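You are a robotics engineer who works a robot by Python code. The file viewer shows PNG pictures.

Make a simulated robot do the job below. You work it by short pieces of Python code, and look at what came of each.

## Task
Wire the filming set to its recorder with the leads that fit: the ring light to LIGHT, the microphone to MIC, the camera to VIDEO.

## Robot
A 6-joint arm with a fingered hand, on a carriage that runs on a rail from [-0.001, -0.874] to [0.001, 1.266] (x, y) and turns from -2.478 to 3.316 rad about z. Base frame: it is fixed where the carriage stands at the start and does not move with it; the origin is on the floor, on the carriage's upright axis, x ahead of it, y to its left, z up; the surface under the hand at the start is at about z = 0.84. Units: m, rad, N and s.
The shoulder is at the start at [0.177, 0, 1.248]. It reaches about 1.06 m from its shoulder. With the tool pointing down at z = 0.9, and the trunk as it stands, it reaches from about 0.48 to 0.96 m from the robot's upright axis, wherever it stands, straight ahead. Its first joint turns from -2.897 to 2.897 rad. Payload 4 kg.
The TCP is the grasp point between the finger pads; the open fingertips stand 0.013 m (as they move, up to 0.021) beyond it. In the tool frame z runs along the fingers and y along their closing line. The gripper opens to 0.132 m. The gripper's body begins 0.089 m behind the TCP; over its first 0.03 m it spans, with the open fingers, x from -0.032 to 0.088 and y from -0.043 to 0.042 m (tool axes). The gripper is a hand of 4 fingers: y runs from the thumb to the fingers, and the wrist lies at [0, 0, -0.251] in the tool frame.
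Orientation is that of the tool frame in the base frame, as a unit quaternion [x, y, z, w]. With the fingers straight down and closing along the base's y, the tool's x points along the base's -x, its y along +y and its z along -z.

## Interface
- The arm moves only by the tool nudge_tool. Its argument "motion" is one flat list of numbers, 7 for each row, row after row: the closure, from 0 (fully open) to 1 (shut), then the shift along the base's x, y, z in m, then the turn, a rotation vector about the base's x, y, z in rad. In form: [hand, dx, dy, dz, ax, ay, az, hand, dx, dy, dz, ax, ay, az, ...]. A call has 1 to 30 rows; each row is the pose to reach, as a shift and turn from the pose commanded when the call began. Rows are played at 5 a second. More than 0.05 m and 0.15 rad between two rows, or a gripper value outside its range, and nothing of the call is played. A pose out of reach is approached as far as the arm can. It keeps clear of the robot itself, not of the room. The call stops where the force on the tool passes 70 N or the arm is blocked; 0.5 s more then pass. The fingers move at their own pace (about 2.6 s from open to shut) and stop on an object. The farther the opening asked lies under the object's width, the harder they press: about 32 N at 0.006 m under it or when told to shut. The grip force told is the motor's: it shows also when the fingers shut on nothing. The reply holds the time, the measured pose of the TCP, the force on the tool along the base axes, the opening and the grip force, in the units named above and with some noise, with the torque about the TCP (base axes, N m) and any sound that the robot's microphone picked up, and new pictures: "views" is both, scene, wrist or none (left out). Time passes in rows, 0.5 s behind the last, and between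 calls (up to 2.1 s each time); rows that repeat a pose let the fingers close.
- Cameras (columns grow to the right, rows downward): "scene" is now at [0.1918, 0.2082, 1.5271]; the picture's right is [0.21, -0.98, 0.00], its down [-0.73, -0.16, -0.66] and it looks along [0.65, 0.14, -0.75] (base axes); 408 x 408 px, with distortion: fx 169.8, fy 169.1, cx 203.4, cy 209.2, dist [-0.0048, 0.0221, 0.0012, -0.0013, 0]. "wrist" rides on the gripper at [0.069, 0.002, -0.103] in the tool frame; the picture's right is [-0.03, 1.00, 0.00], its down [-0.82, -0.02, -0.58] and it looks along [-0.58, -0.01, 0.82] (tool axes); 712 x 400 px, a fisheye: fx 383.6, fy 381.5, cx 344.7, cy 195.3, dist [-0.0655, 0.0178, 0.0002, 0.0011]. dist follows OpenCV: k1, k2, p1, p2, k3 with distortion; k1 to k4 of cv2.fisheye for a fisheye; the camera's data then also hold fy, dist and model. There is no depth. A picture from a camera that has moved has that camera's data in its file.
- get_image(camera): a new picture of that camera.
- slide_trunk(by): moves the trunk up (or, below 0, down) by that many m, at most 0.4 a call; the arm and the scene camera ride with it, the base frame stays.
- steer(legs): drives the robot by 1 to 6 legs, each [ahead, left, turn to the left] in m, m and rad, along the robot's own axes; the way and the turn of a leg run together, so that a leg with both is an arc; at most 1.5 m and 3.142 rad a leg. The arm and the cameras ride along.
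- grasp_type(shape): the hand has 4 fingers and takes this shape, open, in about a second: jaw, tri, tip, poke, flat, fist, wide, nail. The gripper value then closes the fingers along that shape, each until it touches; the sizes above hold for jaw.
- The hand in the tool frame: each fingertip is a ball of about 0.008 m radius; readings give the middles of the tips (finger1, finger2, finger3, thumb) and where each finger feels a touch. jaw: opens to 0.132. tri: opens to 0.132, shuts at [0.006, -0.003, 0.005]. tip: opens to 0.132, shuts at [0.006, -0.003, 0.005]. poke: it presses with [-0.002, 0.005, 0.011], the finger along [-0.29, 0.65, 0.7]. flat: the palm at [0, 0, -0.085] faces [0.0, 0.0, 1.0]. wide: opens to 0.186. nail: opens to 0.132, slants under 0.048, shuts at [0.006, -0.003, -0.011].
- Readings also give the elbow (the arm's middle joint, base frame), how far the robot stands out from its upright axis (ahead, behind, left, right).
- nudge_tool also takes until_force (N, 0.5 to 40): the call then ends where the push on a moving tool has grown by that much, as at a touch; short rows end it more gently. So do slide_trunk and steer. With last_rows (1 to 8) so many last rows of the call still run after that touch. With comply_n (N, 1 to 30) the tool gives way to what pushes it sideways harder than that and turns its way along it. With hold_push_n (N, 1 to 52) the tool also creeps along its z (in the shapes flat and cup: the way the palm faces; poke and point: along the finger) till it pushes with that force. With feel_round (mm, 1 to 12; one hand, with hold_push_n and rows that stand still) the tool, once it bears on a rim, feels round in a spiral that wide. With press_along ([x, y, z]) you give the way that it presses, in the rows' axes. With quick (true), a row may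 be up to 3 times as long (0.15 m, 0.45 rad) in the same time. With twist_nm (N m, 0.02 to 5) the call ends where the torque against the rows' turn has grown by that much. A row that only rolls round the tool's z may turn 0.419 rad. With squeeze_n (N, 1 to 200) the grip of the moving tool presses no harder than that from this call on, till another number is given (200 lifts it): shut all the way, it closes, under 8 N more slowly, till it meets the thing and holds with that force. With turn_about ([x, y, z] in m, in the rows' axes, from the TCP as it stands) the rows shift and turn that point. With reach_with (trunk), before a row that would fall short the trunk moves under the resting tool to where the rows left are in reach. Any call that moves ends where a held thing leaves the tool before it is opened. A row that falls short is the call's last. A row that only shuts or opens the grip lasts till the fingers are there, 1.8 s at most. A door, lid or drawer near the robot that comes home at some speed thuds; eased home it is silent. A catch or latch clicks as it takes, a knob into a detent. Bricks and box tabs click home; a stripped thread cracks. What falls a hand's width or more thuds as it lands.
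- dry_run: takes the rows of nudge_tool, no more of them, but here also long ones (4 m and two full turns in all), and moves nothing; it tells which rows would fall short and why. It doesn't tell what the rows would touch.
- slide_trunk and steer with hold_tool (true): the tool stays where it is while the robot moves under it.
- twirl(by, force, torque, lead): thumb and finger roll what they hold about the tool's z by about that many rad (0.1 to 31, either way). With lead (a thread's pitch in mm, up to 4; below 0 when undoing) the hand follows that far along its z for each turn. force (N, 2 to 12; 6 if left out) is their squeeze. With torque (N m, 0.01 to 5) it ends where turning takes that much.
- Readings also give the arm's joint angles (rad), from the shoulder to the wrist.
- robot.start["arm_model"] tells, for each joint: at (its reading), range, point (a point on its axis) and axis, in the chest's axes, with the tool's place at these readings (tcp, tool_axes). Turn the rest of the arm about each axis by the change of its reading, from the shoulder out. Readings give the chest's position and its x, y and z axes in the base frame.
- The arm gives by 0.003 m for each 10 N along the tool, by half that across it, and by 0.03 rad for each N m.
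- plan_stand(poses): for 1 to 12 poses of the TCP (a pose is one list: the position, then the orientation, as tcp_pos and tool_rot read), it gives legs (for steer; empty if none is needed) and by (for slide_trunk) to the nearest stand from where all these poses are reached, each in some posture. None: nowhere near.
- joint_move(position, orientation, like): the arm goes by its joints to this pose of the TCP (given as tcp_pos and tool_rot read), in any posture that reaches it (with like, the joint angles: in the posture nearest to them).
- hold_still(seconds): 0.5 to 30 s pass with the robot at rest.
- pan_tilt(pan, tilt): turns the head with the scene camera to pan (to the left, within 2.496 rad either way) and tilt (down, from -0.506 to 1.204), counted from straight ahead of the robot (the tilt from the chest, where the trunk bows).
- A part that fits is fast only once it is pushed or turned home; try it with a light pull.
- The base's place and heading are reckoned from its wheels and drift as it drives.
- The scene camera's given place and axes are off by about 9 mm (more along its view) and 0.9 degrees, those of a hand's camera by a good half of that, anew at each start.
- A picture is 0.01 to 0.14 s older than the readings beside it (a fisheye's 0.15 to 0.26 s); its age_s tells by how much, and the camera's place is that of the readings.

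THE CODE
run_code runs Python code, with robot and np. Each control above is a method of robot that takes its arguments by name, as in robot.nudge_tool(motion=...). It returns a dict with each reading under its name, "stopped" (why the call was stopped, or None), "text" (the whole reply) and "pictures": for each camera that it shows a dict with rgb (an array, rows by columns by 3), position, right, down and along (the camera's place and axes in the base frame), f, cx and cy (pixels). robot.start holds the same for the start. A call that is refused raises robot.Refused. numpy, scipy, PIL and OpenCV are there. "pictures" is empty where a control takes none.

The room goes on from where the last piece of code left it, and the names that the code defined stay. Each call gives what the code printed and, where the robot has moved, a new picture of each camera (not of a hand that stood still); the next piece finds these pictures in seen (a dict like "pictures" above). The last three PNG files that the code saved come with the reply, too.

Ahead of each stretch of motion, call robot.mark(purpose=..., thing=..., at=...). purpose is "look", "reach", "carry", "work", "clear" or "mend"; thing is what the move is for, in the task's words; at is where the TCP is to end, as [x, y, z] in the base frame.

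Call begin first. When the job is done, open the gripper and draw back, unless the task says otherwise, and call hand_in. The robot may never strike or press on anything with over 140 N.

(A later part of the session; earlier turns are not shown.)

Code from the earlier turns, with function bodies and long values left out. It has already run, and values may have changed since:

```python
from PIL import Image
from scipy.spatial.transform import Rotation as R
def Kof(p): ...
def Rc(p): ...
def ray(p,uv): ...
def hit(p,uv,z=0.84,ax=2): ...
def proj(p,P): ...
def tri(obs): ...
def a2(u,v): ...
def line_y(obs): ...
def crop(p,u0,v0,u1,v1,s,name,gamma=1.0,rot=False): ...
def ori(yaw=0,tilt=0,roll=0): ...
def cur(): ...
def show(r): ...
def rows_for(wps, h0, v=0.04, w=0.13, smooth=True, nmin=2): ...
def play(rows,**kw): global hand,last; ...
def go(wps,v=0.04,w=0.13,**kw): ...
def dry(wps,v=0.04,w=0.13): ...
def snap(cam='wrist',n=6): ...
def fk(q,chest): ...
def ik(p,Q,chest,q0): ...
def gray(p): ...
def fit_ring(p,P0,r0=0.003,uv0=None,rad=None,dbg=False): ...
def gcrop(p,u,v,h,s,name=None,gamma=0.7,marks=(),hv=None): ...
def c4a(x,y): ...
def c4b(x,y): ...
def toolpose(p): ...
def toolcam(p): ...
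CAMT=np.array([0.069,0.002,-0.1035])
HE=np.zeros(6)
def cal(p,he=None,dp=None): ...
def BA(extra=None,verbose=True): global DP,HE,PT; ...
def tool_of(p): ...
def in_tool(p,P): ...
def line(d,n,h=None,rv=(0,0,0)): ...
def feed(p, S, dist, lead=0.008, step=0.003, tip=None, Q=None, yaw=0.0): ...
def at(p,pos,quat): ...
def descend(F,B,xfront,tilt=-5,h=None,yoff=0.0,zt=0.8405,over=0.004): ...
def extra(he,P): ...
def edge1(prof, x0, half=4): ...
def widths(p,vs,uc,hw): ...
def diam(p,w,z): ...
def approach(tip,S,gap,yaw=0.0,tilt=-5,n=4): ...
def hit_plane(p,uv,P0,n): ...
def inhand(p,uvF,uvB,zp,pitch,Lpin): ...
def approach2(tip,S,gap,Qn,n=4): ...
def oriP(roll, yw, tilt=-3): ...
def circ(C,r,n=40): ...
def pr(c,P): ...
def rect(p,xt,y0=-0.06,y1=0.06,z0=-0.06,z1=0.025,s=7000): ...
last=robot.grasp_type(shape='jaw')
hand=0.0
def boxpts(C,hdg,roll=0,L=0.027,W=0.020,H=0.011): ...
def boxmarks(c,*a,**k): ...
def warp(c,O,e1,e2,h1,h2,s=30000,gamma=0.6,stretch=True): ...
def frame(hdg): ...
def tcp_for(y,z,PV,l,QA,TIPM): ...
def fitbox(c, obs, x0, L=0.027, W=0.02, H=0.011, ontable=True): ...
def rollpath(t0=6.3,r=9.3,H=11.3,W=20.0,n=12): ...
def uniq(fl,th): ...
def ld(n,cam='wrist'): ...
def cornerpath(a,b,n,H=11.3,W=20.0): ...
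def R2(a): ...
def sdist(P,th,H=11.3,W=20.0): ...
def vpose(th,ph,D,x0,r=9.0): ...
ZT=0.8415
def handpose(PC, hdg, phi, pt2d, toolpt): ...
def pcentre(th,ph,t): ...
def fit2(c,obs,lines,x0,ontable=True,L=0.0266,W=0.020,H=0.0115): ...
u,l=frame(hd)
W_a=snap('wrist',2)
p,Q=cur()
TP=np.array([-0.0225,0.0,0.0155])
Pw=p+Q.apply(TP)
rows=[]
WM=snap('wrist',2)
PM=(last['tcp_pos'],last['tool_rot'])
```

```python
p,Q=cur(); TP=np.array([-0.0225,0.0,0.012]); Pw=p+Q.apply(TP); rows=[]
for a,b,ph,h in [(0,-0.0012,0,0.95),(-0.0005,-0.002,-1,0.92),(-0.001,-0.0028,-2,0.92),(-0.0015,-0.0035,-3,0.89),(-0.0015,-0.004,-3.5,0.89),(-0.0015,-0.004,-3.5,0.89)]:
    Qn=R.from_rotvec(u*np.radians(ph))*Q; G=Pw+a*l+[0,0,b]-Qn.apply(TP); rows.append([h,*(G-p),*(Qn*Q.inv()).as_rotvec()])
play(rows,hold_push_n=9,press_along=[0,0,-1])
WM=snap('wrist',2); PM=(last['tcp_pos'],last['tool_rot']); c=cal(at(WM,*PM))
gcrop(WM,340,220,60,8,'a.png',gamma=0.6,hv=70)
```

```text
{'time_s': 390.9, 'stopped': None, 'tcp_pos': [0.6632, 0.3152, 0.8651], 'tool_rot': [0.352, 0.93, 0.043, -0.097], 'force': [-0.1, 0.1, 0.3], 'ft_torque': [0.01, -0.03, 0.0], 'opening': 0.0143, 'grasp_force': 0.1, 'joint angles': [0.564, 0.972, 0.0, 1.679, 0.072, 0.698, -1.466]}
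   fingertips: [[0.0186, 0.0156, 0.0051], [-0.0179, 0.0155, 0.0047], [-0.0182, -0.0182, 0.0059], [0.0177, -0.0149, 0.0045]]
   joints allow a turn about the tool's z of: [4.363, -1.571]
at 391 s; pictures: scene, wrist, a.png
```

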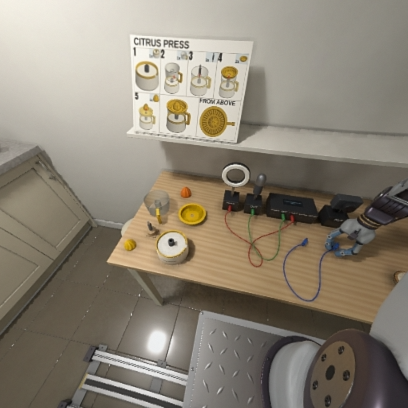

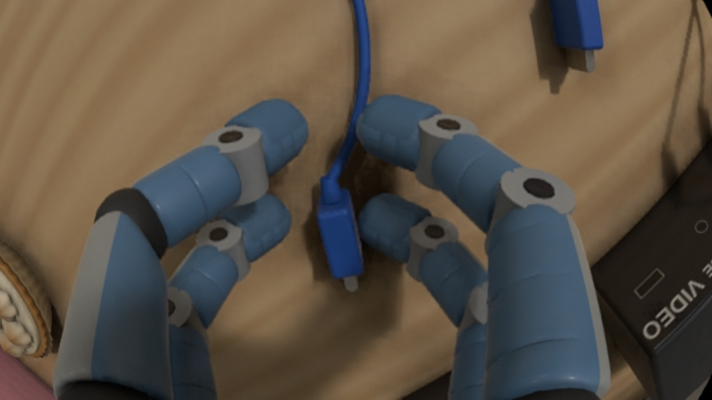

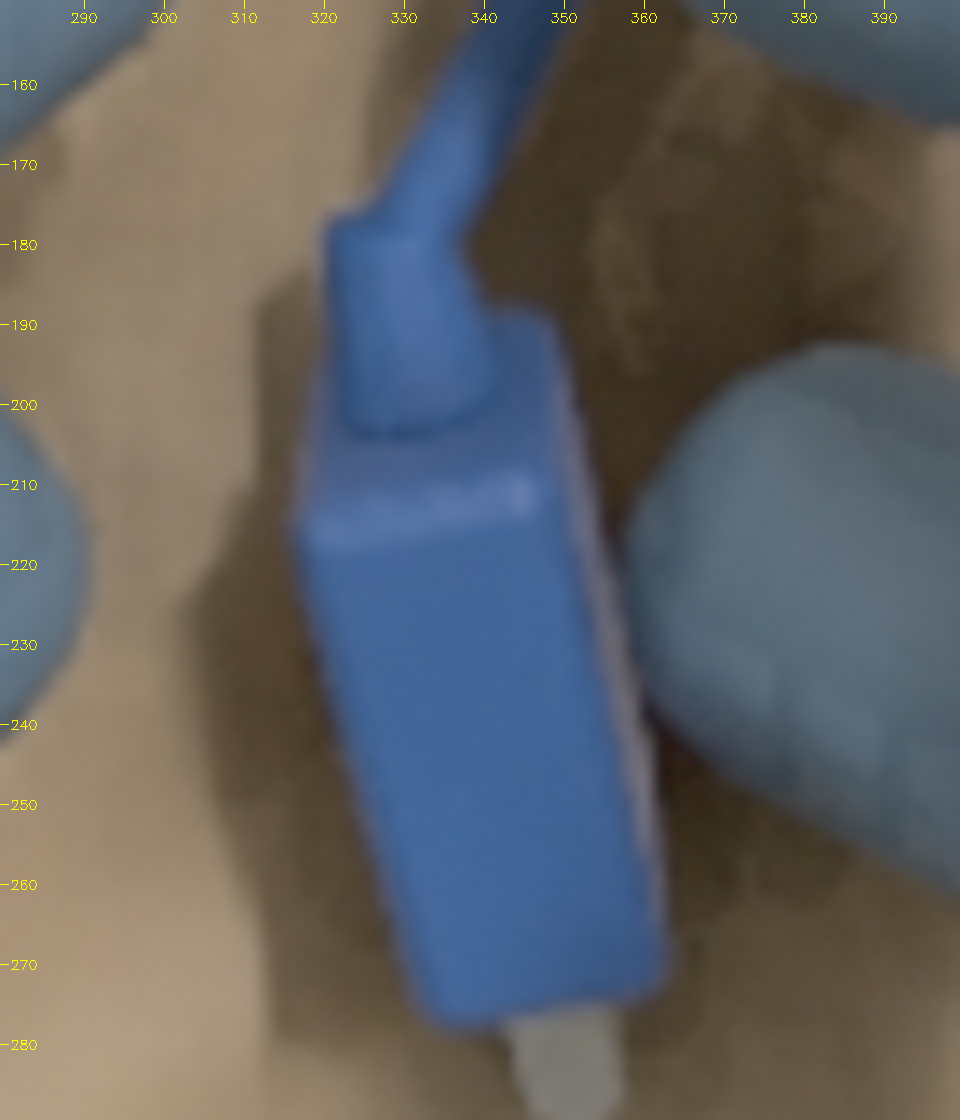

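```python
import inspect
print(last['text'])
print(cur(), hand)
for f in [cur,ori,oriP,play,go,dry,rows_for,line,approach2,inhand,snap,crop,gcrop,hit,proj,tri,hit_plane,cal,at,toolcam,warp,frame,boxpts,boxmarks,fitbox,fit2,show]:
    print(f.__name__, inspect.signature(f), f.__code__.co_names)
```

```text
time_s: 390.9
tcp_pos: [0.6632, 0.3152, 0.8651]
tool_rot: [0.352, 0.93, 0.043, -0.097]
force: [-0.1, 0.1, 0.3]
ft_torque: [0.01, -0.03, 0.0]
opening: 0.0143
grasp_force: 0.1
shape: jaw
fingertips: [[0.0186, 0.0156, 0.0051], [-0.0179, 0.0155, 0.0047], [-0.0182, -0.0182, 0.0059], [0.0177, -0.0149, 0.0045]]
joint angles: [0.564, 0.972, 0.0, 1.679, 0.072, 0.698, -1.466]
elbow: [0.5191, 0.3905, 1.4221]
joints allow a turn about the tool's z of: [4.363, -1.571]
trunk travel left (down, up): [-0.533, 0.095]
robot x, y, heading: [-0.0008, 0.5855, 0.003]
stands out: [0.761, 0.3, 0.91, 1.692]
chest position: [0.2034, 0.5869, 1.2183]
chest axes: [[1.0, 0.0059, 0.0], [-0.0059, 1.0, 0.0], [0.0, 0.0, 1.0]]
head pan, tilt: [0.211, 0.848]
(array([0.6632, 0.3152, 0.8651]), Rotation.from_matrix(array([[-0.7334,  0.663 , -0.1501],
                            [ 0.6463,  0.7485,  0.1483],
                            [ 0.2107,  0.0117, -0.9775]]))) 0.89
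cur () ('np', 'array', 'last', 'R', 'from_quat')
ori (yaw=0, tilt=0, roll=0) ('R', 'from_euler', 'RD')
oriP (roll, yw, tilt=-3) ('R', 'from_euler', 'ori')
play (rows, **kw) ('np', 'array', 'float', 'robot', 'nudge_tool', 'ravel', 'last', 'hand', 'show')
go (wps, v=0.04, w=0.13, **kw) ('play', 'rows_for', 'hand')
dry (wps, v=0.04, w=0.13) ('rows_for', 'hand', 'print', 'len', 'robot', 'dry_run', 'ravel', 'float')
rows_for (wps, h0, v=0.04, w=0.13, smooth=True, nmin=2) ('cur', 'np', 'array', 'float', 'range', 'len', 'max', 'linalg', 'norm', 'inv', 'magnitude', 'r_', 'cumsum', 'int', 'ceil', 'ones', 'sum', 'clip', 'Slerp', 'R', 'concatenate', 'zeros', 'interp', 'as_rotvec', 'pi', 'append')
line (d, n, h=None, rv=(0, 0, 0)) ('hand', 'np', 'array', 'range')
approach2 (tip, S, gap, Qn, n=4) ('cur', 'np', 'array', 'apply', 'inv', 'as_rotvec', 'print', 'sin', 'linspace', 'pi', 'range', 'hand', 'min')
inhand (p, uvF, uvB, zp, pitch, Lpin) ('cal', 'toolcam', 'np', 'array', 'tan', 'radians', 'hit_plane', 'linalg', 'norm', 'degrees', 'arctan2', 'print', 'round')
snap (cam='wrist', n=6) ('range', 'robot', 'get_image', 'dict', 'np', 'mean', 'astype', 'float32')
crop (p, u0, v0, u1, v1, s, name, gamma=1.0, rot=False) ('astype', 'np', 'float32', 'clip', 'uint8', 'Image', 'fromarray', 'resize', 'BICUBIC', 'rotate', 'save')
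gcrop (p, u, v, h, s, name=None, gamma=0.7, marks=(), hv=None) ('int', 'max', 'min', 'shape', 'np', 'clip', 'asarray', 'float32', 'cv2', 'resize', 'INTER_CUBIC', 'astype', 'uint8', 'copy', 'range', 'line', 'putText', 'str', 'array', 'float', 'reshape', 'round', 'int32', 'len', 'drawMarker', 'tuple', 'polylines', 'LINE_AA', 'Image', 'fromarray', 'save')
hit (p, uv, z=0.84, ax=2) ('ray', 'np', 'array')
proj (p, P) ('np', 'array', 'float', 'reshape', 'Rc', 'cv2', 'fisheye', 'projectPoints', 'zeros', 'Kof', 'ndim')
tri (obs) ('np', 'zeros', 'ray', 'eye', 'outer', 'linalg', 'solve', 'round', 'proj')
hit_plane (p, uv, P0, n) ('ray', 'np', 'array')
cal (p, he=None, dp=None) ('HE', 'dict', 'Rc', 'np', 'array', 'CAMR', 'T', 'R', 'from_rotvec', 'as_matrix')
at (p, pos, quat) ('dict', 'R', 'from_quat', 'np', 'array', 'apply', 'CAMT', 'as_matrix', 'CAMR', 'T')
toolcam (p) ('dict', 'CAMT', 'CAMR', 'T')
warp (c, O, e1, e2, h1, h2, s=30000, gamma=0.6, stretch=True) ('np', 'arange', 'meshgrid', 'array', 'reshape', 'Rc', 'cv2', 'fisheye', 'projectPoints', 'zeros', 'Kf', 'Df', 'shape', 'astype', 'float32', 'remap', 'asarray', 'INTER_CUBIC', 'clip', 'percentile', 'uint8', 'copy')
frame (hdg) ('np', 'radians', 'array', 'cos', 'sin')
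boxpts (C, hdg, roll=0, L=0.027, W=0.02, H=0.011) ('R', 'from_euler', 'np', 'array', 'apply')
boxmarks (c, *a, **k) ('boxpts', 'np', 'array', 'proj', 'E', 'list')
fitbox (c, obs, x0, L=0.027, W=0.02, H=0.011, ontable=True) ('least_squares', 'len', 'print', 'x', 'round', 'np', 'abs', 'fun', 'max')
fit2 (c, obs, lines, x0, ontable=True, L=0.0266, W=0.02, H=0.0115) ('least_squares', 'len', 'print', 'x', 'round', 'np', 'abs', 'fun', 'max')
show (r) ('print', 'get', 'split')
at 391 s; pictures: none, as the robot has not moved
```

```python
w=snap('wrist',6); s=snap('scene',6)
c=cal(w)
u,l=frame(-33)
mk=boxmarks(c,[0.681,0.303,ZT+0.010],-33,-90,0.0266,0.02,0.0113)
print(boxpts([0.681,0.303,ZT+0.010],-33,-90,0.0266,0.02,0.0113))
print(proj(c,[0.681,0.303,ZT+0.010]))
crop(w,0,0,712,400,2,'w_full.png',0.7)
uv=proj(c,[0.681,0.303,ZT+0.010])
gcrop(w,uv[0],uv[1],70,7,'w_zoom.png',0.6)
crop(s,0,0,408,408,3,'s_full.png',0.8)
for k in ['ori','oriP']:
    pass
print(ori(0,0,0).as_matrix().round(3)); print(ori(0,10,0).as_matrix().round(3)); print(ori(0,0,10).as_matrix().round(3)); print(oriP(10,0,0).as_matrix().round(3))
print(robot.start['arm_model'])
```

```text
[[0.6668 0.3055 0.8615]
 [0.6729 0.315  0.8615]
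 [0.6668 0.3055 0.8415]
 [0.6729 0.315  0.8415]
 [0.6891 0.291  0.8615]
 [0.6952 0.3005 0.8615]
 [0.6891 0.291  0.8415]
 [0.6952 0.3005 0.8415]]
[350.2352 233.4904]
[[-1.  0.  0.]
 [ 0.  1.  0.]
 [ 0.  0. -1.]]
[[-0.985  0.     0.174]
 [ 0.     1.     0.   ]
 [-0.174  0.    -0.985]]
[[-1.     0.     0.   ]
 [ 0.     0.985  0.174]
 [ 0.     0.174 -0.985]]
[[-1.     0.     0.   ]
 [ 0.     0.985  0.174]
 [ 0.     0.174 -0.985]]
{'at': [0.26145, 0.32725, 0.0, 1.91026, 0.0, 0.90408, -1.83242], 'range': [[-2.86234, 2.86234], [-1.46608, 2.05949], [0.0, 0.0], [0.03491, 2.56563], [-2.86234, 2.86234], [-2.00713, 2.00713], [-3.00197, 3.00197]], 'point': [[0.0, 0.0, -0.1625], [0.0, 0.0, 0.0], [0.0395, -0.0106, 0.1205], [0.1683, -0.045, 0.3886], [0.2835, -0.0759, 0.3457], [0.4776, -0.1278, 0.1876], [0.4776, -0.1278, 0.1176]], 'axis': [[0.0, 0.0, -1.0], [0.2585, 0.966, 0.0], [0.0, 0.0, 0.0], [0.2585, 0.966, 0.0], [0.7592, -0.2032, -0.6184], [0.2585, 0.966, 0.0], [0.0001, -0.0001, -1.0]], 'slides': [False, False, False, False, False, False, False], 'tcp': [0.4776, -0.1278, -0.0637], 'tool_axes': [[-1.0, -0.0001, -0.0001], [-0.0001, 1.0, -0.0001], [0.0001, -0.0001, -1.0]]}
at 391 s; pictures: w_full.png, w_zoom.png, s_full.png
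```

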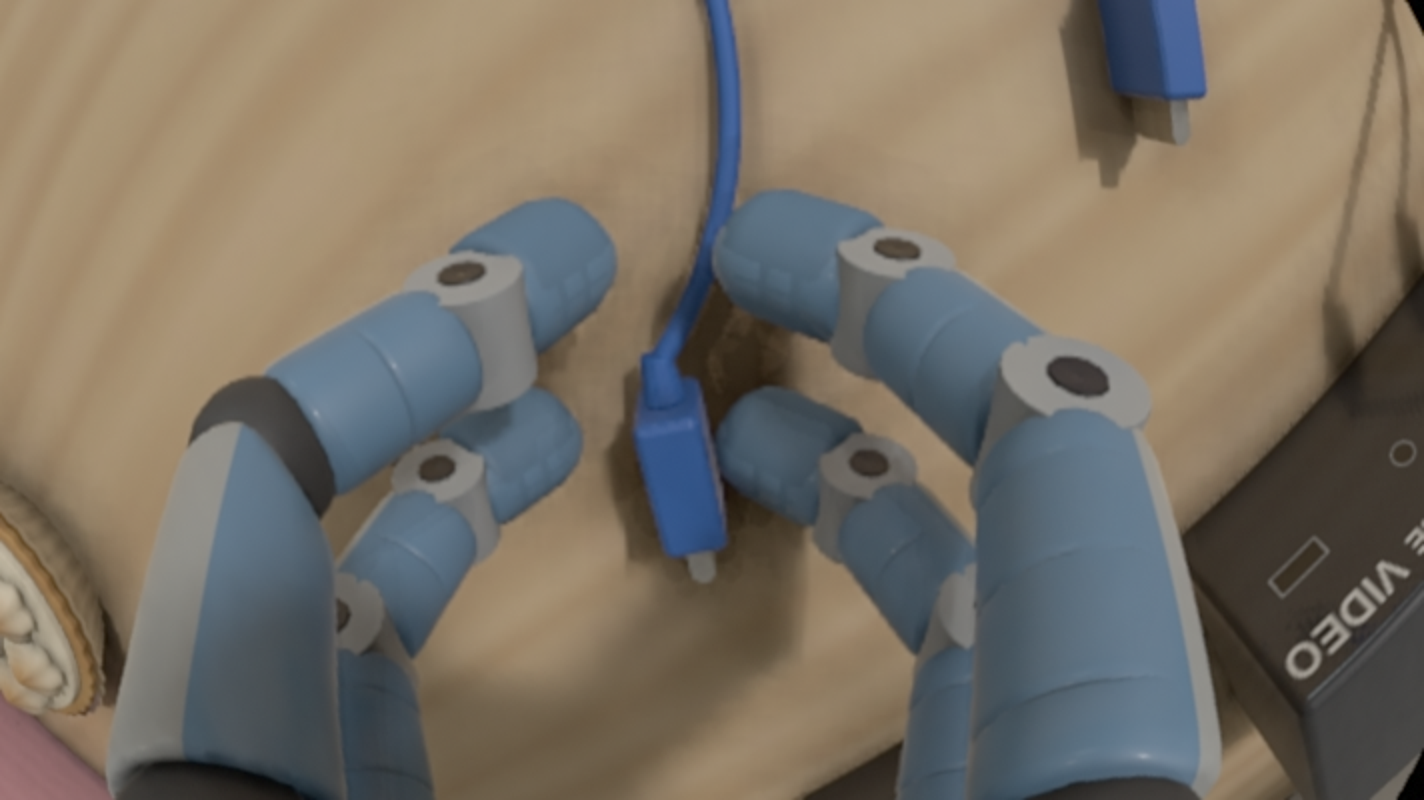

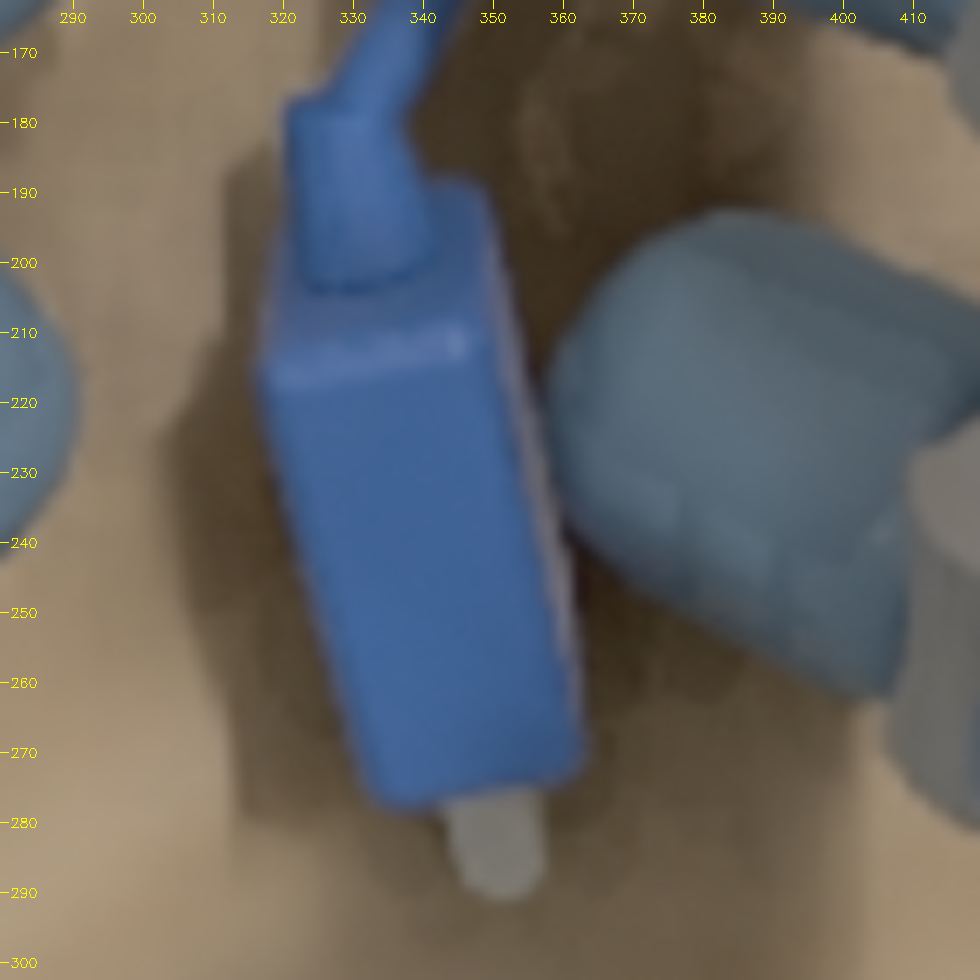

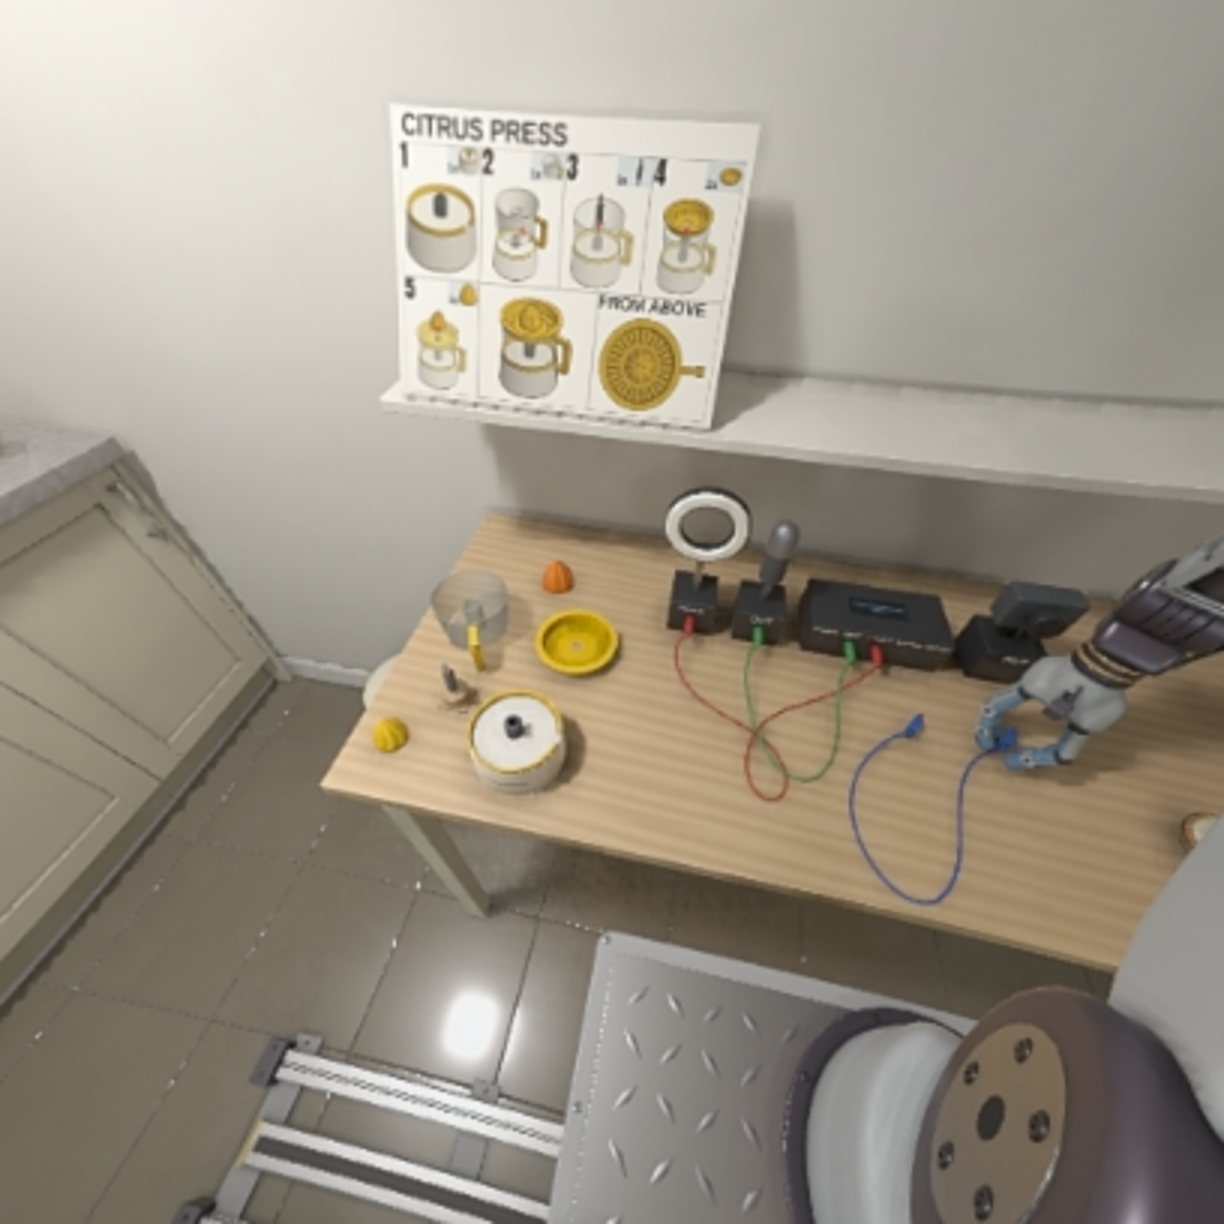

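```python
obs={(-1,-1,-1):(315.5,216),(-1,-1,1):(348.5,209.5),(1,-1,-1):(332.5,279.5),(1,-1,1):(364,273.5),(-1,1,1):(348.5,187)}
try:
    r=fitbox(c,obs,[0.681,0.303,-33,-90],L=0.0266,H=0.0113); print(r)
except Exception as e:
    print('err',e)
    r=fitbox(c,list(obs.items()),[0.681,0.303,-33,-90],L=0.0266,H=0.0113); print(r)
tc=toolcam(w)
for n,uv,x in [('DIP+',(897/2,248/2),0.027),('PIP+',(1078/2,377/2),0.028),('DIP-',(461/2,273/2),0.027),('DIPf+',(868/2,463/2),-0.009),('DIPf-',(436/2,467/2),-0.009),('PIPf+',(985/2,606/2),-0.008)]:
    print(n,hit_plane(tc,uv,np.array([x,0,0]),np.array([1,0,0])).round(4))
P,Q=cur()
for t in last['fingertips']: print((P+Q.apply(t)).round(4))
```

```text
err too many values to unpack (expected 2)
[  0.6789   0.3003 -30.7776 -88.7788] 1.3
(array([  0.6789,   0.3003, -30.7776, -88.7788]), array([0.6789, 0.3003, 0.8501]))
DIP+ [ 0.027   0.0291 -0.011 ]
PIP+ [ 0.028   0.0416 -0.044 ]
DIP- [ 0.027  -0.029  -0.0163]
DIPf+ [-0.009   0.0284 -0.0136]
DIPf- [-0.009  -0.0411 -0.0135]
PIPf+ [-0.008   0.0392 -0.0449]
[0.6591 0.3397 0.8642]
[0.6859 0.3159 0.8569]
[0.6636 0.2907 0.8553]
[0.6397 0.3162 0.8643]
at 391 s; pictures: none, as the robot has not moved
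```

```python
import cv2
from PIL import Image
def overlay(w,boxes=(),tips=None,uvc=(335,215),h=(120,75),s=5,name='ov.png',gamma=0.6,r=0.008):
    c=cal(w); tc=toolcam(w)
    u0,v0=int(uvc[0]-h[0]),int(uvc[1]-h[1]); u0=max(u0,0); v0=max(v0,0)
    im=np.asarray(w['rgb'],np.float32)[v0:v0+2*h[1],u0:u0+2*h[0]]
    im=(255*(np.clip(im,0,255)/255)**gamma)
    im=cv2.resize(im,None,fx=s,fy=s,interpolation=cv2.INTER_CUBIC).clip(0,255).astype(np.uint8).copy()
    f=lambda uv:tuple(np.round((np.array(uv)-[u0,v0]+0.5)*s-0.5).astype(int))
    for x in range(-(-u0//20)*20,u0+2*h[0],20):
        cv2.line(im,f((x,v0)),(f((x,v0))[0],12),(255,255,0),1); cv2.putText(im,str(x),(f((x,v0))[0]-12,24),0,0.4,(255,255,0),1)
    for y in range(-(-v0//20)*20,v0+2*h[1],20):
        cv2.line(im,(0,f((u0,y))[1]),(12,f((u0,y))[1]),(255,255,0),1); cv2.putText(im,str(y),(14,f((u0,y))[1]+4),0,0.4,(255,255,0),1)
    for b in boxes:
        pts=boxpts(*b); uv=[proj(c,p) for p in pts]
        for i in range(8):
            for j in range(i+1,8):
                if bin(i^j).count('1')==1: cv2.line(im,f(uv[i]),f(uv[j]),(255,80,80),1,cv2.LINE_AA)
    for t in (tips if tips is not None else last['fingertips']):
        t=np.array(t); d=t-np.array(tc['position']); d/=np.linalg.norm(d)
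        a=np.cross(d,[1,0,0]); a/=np.linalg.norm(a); b=np.cross(d,a)
        pts=np.array([f(proj(tc,t+r*(np.cos(k)*a+np.sin(k)*b))) for k in np.linspace(0,2*np.pi,40)],np.int32)
        cv2.polylines(im,[pts],True,(80,255,80),1,cv2.LINE_AA); cv2.drawMarker(im,f(proj(tc,t)),(80,255,80),cv2.MARKER_CROSS,8)
    Image.fromarray(im).save(name)
overlay(w,[([0.6789,0.3003,0.8501],-30.8,-88.8,0.0266,0.02,0.0113)],uvc=(335,190),h=(120,110))
print(HE, CAMT)
```

```text
[-0.0022  0.0026  0.0045  0.0074  0.0014  0.0011] [ 0.069   0.002  -0.1035]
at 391 s; pictures: ov.png
```

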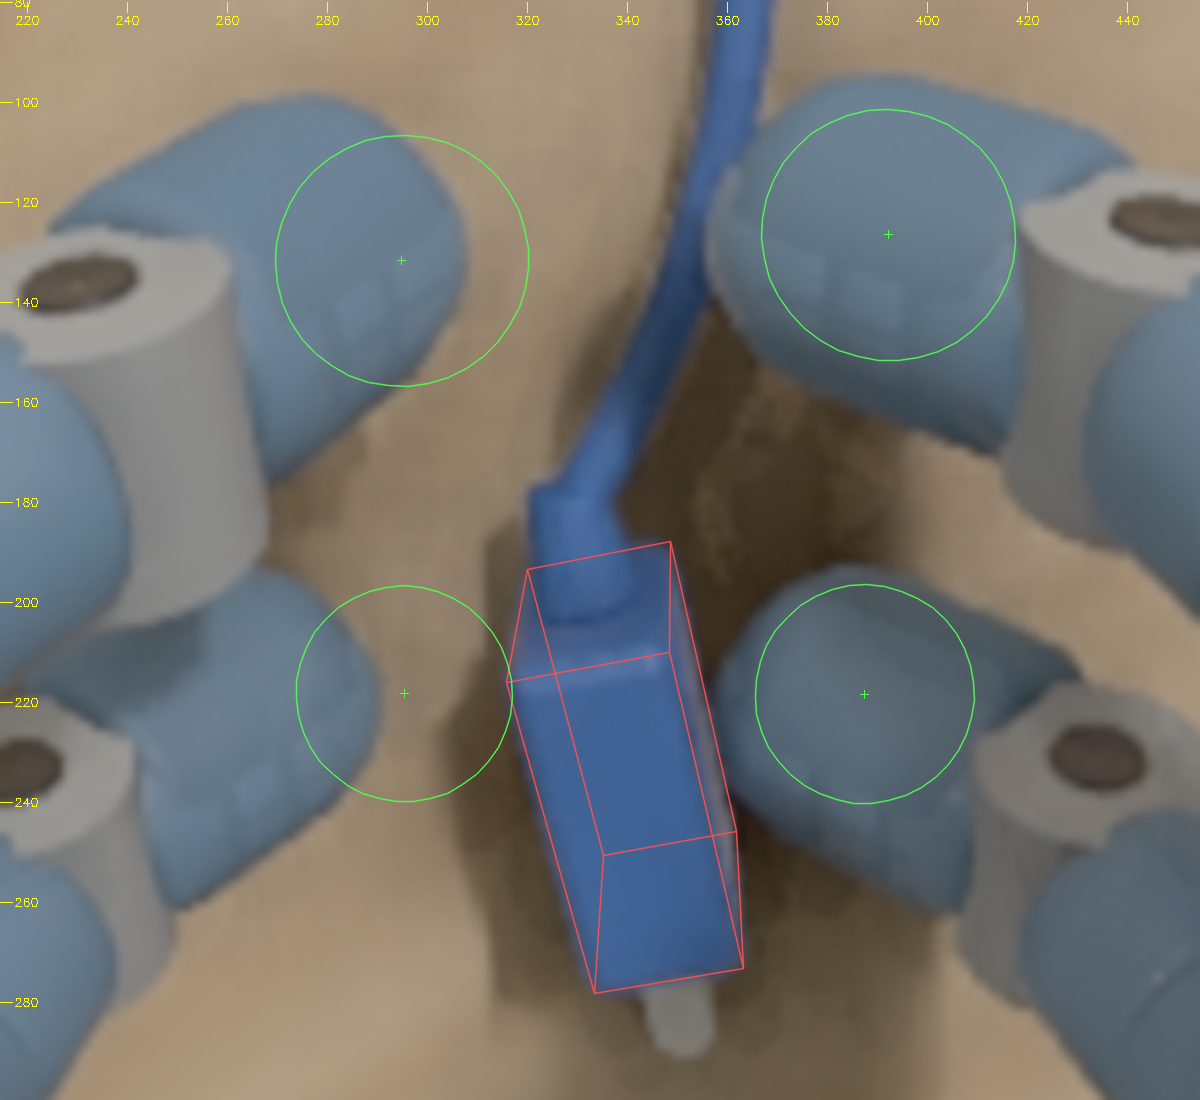

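```python
g=robot.get_image(camera='wrist')
print(g.keys()); print(g.get('text'))
print({k:v for k,v in g['pictures']['wrist'].items() if k!='rgb'})
import dis
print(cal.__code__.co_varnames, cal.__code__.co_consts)
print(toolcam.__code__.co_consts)
dis.dis(cal)
```

```text
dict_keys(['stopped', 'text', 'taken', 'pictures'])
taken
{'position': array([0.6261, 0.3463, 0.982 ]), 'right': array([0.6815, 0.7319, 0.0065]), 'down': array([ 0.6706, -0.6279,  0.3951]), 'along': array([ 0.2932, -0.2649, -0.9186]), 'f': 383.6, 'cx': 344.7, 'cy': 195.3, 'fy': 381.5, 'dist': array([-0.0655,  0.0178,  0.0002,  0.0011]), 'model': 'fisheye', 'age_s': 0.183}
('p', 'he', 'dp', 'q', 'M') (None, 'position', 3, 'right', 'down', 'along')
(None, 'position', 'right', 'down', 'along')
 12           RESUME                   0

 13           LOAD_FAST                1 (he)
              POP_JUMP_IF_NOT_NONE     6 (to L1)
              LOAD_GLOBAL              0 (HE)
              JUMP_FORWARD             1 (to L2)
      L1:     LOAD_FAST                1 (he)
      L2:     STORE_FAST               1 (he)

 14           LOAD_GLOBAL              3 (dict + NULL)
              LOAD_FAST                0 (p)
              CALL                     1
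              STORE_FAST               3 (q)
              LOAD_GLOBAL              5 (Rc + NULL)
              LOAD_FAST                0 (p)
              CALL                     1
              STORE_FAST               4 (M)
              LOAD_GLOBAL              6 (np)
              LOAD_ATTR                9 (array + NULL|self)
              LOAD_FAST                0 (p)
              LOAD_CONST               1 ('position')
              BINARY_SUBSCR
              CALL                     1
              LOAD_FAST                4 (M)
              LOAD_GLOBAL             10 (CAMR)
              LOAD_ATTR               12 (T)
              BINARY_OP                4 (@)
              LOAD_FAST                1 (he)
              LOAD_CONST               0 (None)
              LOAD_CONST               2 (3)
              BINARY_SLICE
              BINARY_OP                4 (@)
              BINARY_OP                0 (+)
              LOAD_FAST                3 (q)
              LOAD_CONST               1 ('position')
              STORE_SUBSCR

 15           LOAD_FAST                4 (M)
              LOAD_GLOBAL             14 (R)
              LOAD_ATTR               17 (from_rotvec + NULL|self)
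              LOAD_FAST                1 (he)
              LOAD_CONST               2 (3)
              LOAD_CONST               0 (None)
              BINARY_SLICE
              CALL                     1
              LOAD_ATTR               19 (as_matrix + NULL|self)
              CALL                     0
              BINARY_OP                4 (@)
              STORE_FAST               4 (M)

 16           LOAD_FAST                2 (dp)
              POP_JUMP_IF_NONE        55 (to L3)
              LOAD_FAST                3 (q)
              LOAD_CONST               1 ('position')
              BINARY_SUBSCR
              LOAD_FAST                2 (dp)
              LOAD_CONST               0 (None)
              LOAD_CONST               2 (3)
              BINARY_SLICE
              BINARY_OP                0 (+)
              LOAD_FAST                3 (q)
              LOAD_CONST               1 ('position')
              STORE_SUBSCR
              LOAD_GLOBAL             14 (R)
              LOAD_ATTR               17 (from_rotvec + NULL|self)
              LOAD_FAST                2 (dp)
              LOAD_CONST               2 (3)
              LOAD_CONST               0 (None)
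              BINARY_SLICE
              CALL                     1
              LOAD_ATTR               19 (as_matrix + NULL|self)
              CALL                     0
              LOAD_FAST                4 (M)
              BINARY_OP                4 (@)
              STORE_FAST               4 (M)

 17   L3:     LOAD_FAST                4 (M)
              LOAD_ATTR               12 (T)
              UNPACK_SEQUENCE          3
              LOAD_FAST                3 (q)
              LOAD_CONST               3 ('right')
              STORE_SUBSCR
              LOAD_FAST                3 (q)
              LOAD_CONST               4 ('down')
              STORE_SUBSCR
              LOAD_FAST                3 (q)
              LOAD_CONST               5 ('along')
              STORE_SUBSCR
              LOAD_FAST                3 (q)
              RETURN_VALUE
at 391 s; pictures: none, as the robot has not moved
```

```python
last=robot.hold_still(seconds=0.5); print(last['text'])
import types
src_overlay=None
def overlay(w,boxes=(),tips=None,uvc=(335,215),h=(120,75),s=5,name='ov.png',gamma=0.6,r=0.008):
    c=cal(w); tc=cal(toolcam(w))
    u0,v0=int(uvc[0]-h[0]),int(uvc[1]-h[1]); u0=max(u0,0); v0=max(v0,0)
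    im=np.asarray(w['rgb'],np.float32)[v0:v0+2*h[1],u0:u0+2*h[0]]
    im=(255*(np.clip(im,0,255)/255)**gamma)
    im=cv2.resize(im,None,fx=s,fy=s,interpolation=cv2.INTER_CUBIC).clip(0,255).astype(np.uint8).copy()
    f=lambda uv:tuple(int(x) for x in np.round((np.array(uv)-[u0,v0]+0.5)*s-0.5))
    for x in range(-(-u0//20)*20,u0+2*h[0],20):
        cv2.line(im,f((x,v0)),(f((x,v0))[0],12),(255,255,0),1); cv2.putText(im,str(x),(f((x,v0))[0]-12,24),0,0.4,(255,255,0),1)
    for y in range(-(-v0//20)*20,v0+2*h[1],20):
        cv2.line(im,(0,f((u0,y))[1]),(12,f((u0,y))[1]),(255,255,0),1); cv2.putText(im,str(y),(14,f((u0,y))[1]+4),0,0.4,(255,255,0),1)
    for b in boxes:
        pts=boxpts(*b); uv=[proj(c,p) for p in pts]
        for i in range(8):
            for j in range(i+1,8):
                if bin(i^j).count('1')==1: cv2.line(im,f(uv[i]),f(uv[j]),(255,80,80),1,cv2.LINE_AA)
    for t in (tips if tips is not None else last['fingertips']):
        t=np.array(t); d=t-np.array(tc['position']); d/=np.linalg.norm(d)
        a=np.cross(d,[1,0,0]); a/=np.linalg.norm(a); b=np.cross(d,a)
        pts=np.array([f(proj(tc,t+r*(np.cos(k)*a+np.sin(k)*b))) for k in np.linspace(0,2*np.pi,40)],np.int32)
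        cv2.polylines(im,[pts],True,(80,255,80),1,cv2.LINE_AA); cv2.drawMarker(im,f(proj(tc,t)),(80,255,80),cv2.MARKER_CROSS,8)
    Image.fromarray(im).save(name)
w=snap('wrist',6)
overlay(w,[([0.6789,0.3003,0.8501],-30.8,-88.8,0.0266,0.02,0.0113)],uvc=(335,190),h=(120,110))
```

```text
time_s: 391.5
tcp_pos: [0.6634, 0.3152, 0.8653]
tool_rot: [0.352, 0.93, 0.043, -0.097]
force: [-0.3, -0.8, -0.5]
mean force: [0.11, -0.11, -0.2]
ft_torque: [0.0, -0.02, 0.0]
opening: 0.0141
grasp_force: 0.0
shape: jaw
fingertips: [[0.0186, 0.0156, 0.0051], [-0.0179, 0.0155, 0.0047], [-0.0174, -0.0149, 0.0041], [0.0177, -0.0149, 0.0045]]
joint angles: [0.564, 0.972, 0.0, 1.679, 0.072, 0.698, -1.466]
elbow: [0.5191, 0.3905, 1.4221]
trunk travel left (down, up): [-0.533, 0.095]
robot x, y, heading: [-0.0008, 0.5856, 0.003]
stands out: [0.762, 0.3, 0.91, 1.692]
chest position: [0.2034, 0.5869, 1.2183]
chest axes: [[1.0, 0.006, 0.0], [-0.006, 1.0, 0.0], [0.0, 0.0, 1.0]]
head pan, tilt: [0.211, 0.848]
at 391 s; pictures: scene, wrist, ov.png
```

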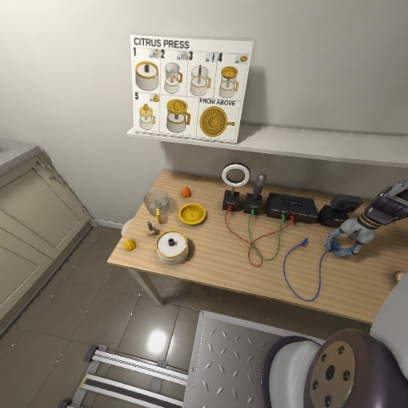

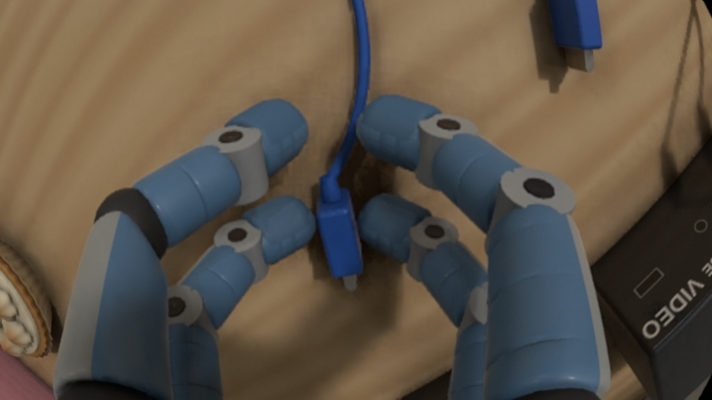

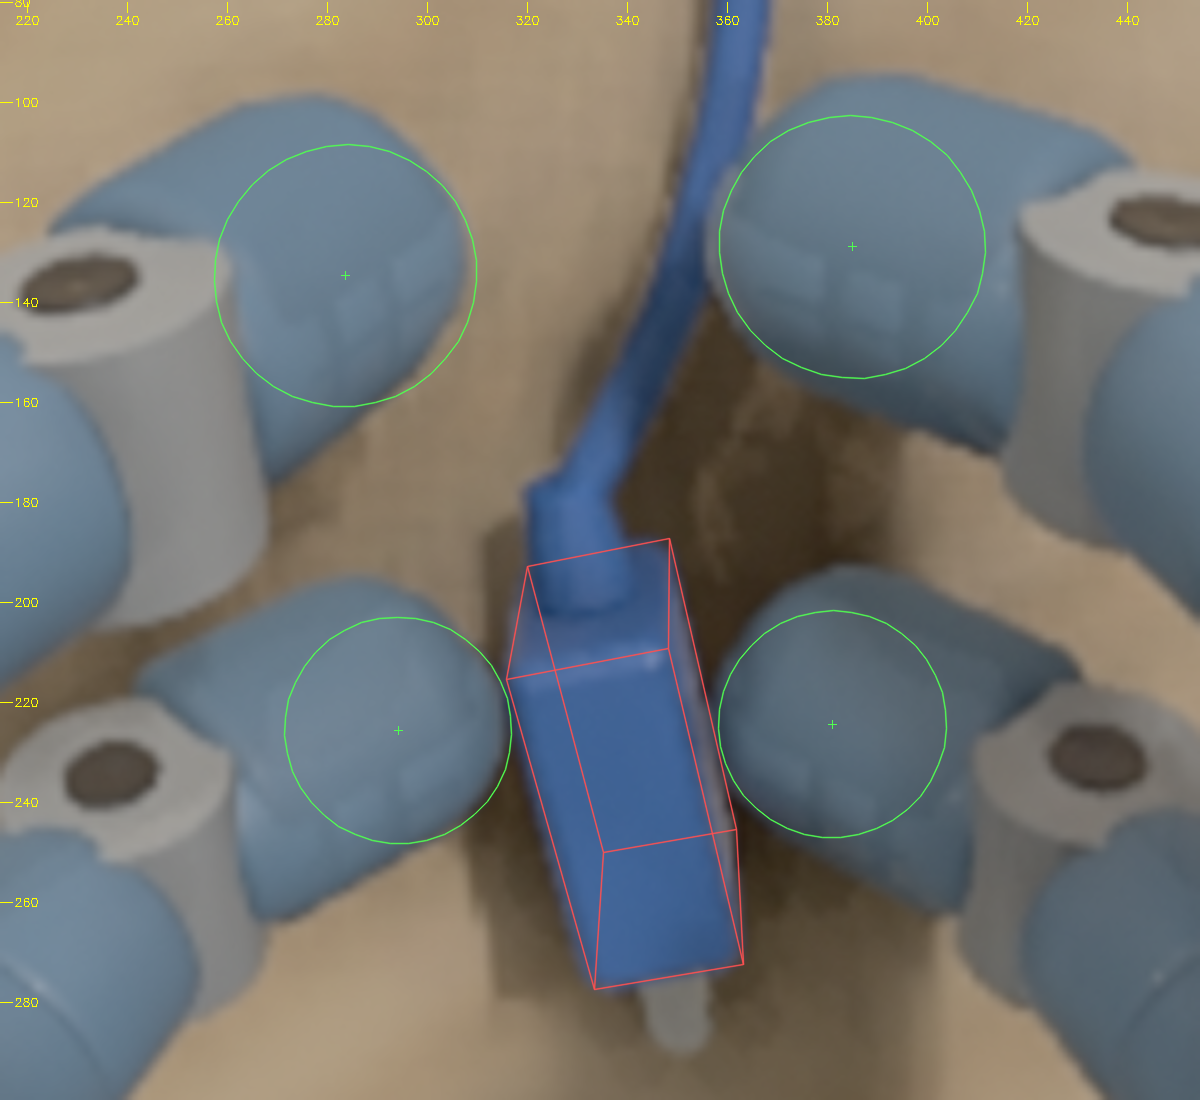

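```python
class PF: pass
def plugframe(C,hdg,upin=-0.006,zt=0.840):
    f=PF(); f.hdg=hdg; f.u,f.l=frame(hdg); f.O=np.array([C[0],C[1],zt])+f.u*upin-f.l*0.00565; return f   # O: lower right edge at the pinch station
def P3(f,X,Z,U=0): return f.O-f.l*X/1000+np.array([0,0,Z/1000])+f.u*U/1000
def to2(f,P): d=np.array(P)-f.O; return np.array([-d@f.l,d[2],d@f.u])*1000
def Dof(h): return np.interp(h,[0.0,0.828,0.89,0.92,0.94,0.96,1.0],[148,38,30.5,27,23.5,20.5,16])
def hof(D): return np.interp(D,[16,20.5,23.5,27,30.5,38,148],[1,0.96,0.94,0.92,0.89,0.828,0])
def Qlean(f,rho,tilt=-1,dyaw=0): return R.from_euler('z',f.hdg+dyaw,degrees=True)*R.from_euler('x',-rho,degrees=True)*ori(0,tilt,0)
def leanpose(f,X,Z,rho,D,tilt=-1,dyaw=0,U=0,side=-1):
    Q=Qlean(f,rho,tilt,dyaw); t=np.array([-0.0177,side*D/2000+0.0003,0.0044])
    return (P3(f,X,Z,U)-Q.apply(t),Q,float(hof(D)))
def tips2(f):
    P,Q=cur(); n=['rearL','frontL','frontR','rearR']; o={}
    for k,t in zip(n,last['fingertips']): o[k]=to2(f,P+Q.apply(t)).round(1)
    print({k:list(map(float,v)) for k,v in o.items()}); return o
fA=plugframe([0.6789,0.3001],-30.8)
tips2(fA)
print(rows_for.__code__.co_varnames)
wps=[leanpose(fA,10.5,27,14,34.5,-8,-6,-1),leanpose(fA,5,33,26,34.5,-4,-2),leanpose(fA,-0.5,31.5,31,34.5)]
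for p in wps: print(p[0].round(4),p[2])
print(dry(wps,v=0.012,w=0.1))
rows=rows_for(wps,hand,v=0.012,w=0.1)
P0,Q0_=cur()
for r_ in rows:
    Q=R.from_rotvec(r_[4:7])*Q0_; P=P0+np.array(r_[1:4]); D=Dof(r_[0])/2000
    print(round(r_[0],3),[list(map(float,to2(fA,P+Q.apply(t)).round(1))) for t in [(-0.0177,-D,0.0044),(-0.0177,D,0.0044),(0.018,D,0.005)]])
```

```text
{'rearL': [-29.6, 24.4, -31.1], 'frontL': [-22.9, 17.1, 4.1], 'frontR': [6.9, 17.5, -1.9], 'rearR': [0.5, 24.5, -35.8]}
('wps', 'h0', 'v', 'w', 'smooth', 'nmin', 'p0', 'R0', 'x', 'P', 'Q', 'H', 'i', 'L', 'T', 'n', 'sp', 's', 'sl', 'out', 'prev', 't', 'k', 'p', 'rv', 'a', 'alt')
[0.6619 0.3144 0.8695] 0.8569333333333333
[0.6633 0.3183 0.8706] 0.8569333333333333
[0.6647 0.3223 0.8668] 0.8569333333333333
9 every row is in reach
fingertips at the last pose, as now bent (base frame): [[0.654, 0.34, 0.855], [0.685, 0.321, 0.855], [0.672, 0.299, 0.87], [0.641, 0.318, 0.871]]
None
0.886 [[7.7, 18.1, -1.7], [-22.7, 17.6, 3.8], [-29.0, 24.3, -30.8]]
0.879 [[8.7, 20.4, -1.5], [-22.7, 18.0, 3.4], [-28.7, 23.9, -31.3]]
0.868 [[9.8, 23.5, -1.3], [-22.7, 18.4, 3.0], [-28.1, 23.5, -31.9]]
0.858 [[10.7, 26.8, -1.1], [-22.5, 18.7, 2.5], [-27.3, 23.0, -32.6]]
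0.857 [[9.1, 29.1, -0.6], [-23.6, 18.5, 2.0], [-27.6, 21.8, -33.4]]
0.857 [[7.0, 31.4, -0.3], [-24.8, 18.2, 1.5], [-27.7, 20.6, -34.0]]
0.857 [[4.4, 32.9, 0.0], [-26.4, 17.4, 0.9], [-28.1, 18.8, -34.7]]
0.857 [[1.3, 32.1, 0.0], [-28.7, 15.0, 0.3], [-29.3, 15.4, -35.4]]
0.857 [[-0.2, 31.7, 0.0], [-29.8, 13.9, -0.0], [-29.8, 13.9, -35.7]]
at 391 s; pictures: scene, wrist
```

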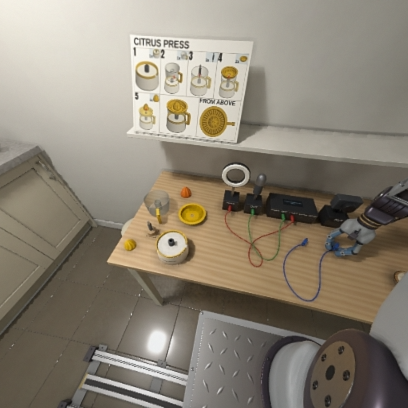

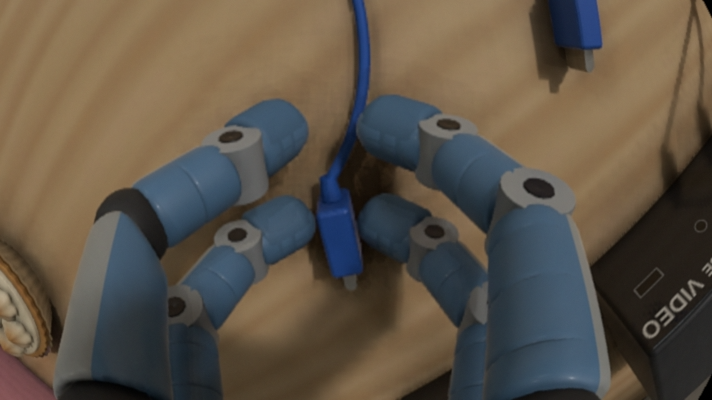

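```python
robot.mark(purpose='mend',thing='blue lead, plug for the camera',at=[float(x) for x in wps[-1][0].round(4)])
go(wps,v=0.01,w=0.07)
tips2(fA)
w=snap('wrist',6)
overlay(w,[([0.6789,0.3001,0.8501],-30.8,-90,0.0266,0.02,0.0113)],uvc=(335,200),h=(120,110))
```

```text
{'time_s': 394.1, 'stopped': None, 'tcp_pos': [0.6634, 0.3207, 0.8685], 'tool_rot': [0.258, 0.928, -0.257, -0.078], 'force': [-0.8, -0.5, 1.2], 'ft_torque': [0.0, 0.03, 0.01], 'opening': 0.0175, 'grasp_force': 0.1, 'joint angles': [0.293, 0.99, 0.0, 1.773, -0.84, 0.733, -0.581]}
   fingertips: [[0.0178, 0.0169, 0.005], [-0.018, 0.0175, 0.0047], [-0.0178, -0.0179, 0.0049], [0.0185, -0.0171, 0.0048]]
   joints allow a turn about the tool's z of: [3.491, -2.443]
{'rearL': [-27.4, 15.7, -35.7], 'frontL': [-27.8, 15.2, 0.1], 'frontR': [2.6, 33.4, -0.1], 'rearR': [1.6, 33.5, -36.4]}
at 394 s; pictures: scene, wrist, ov.png
```

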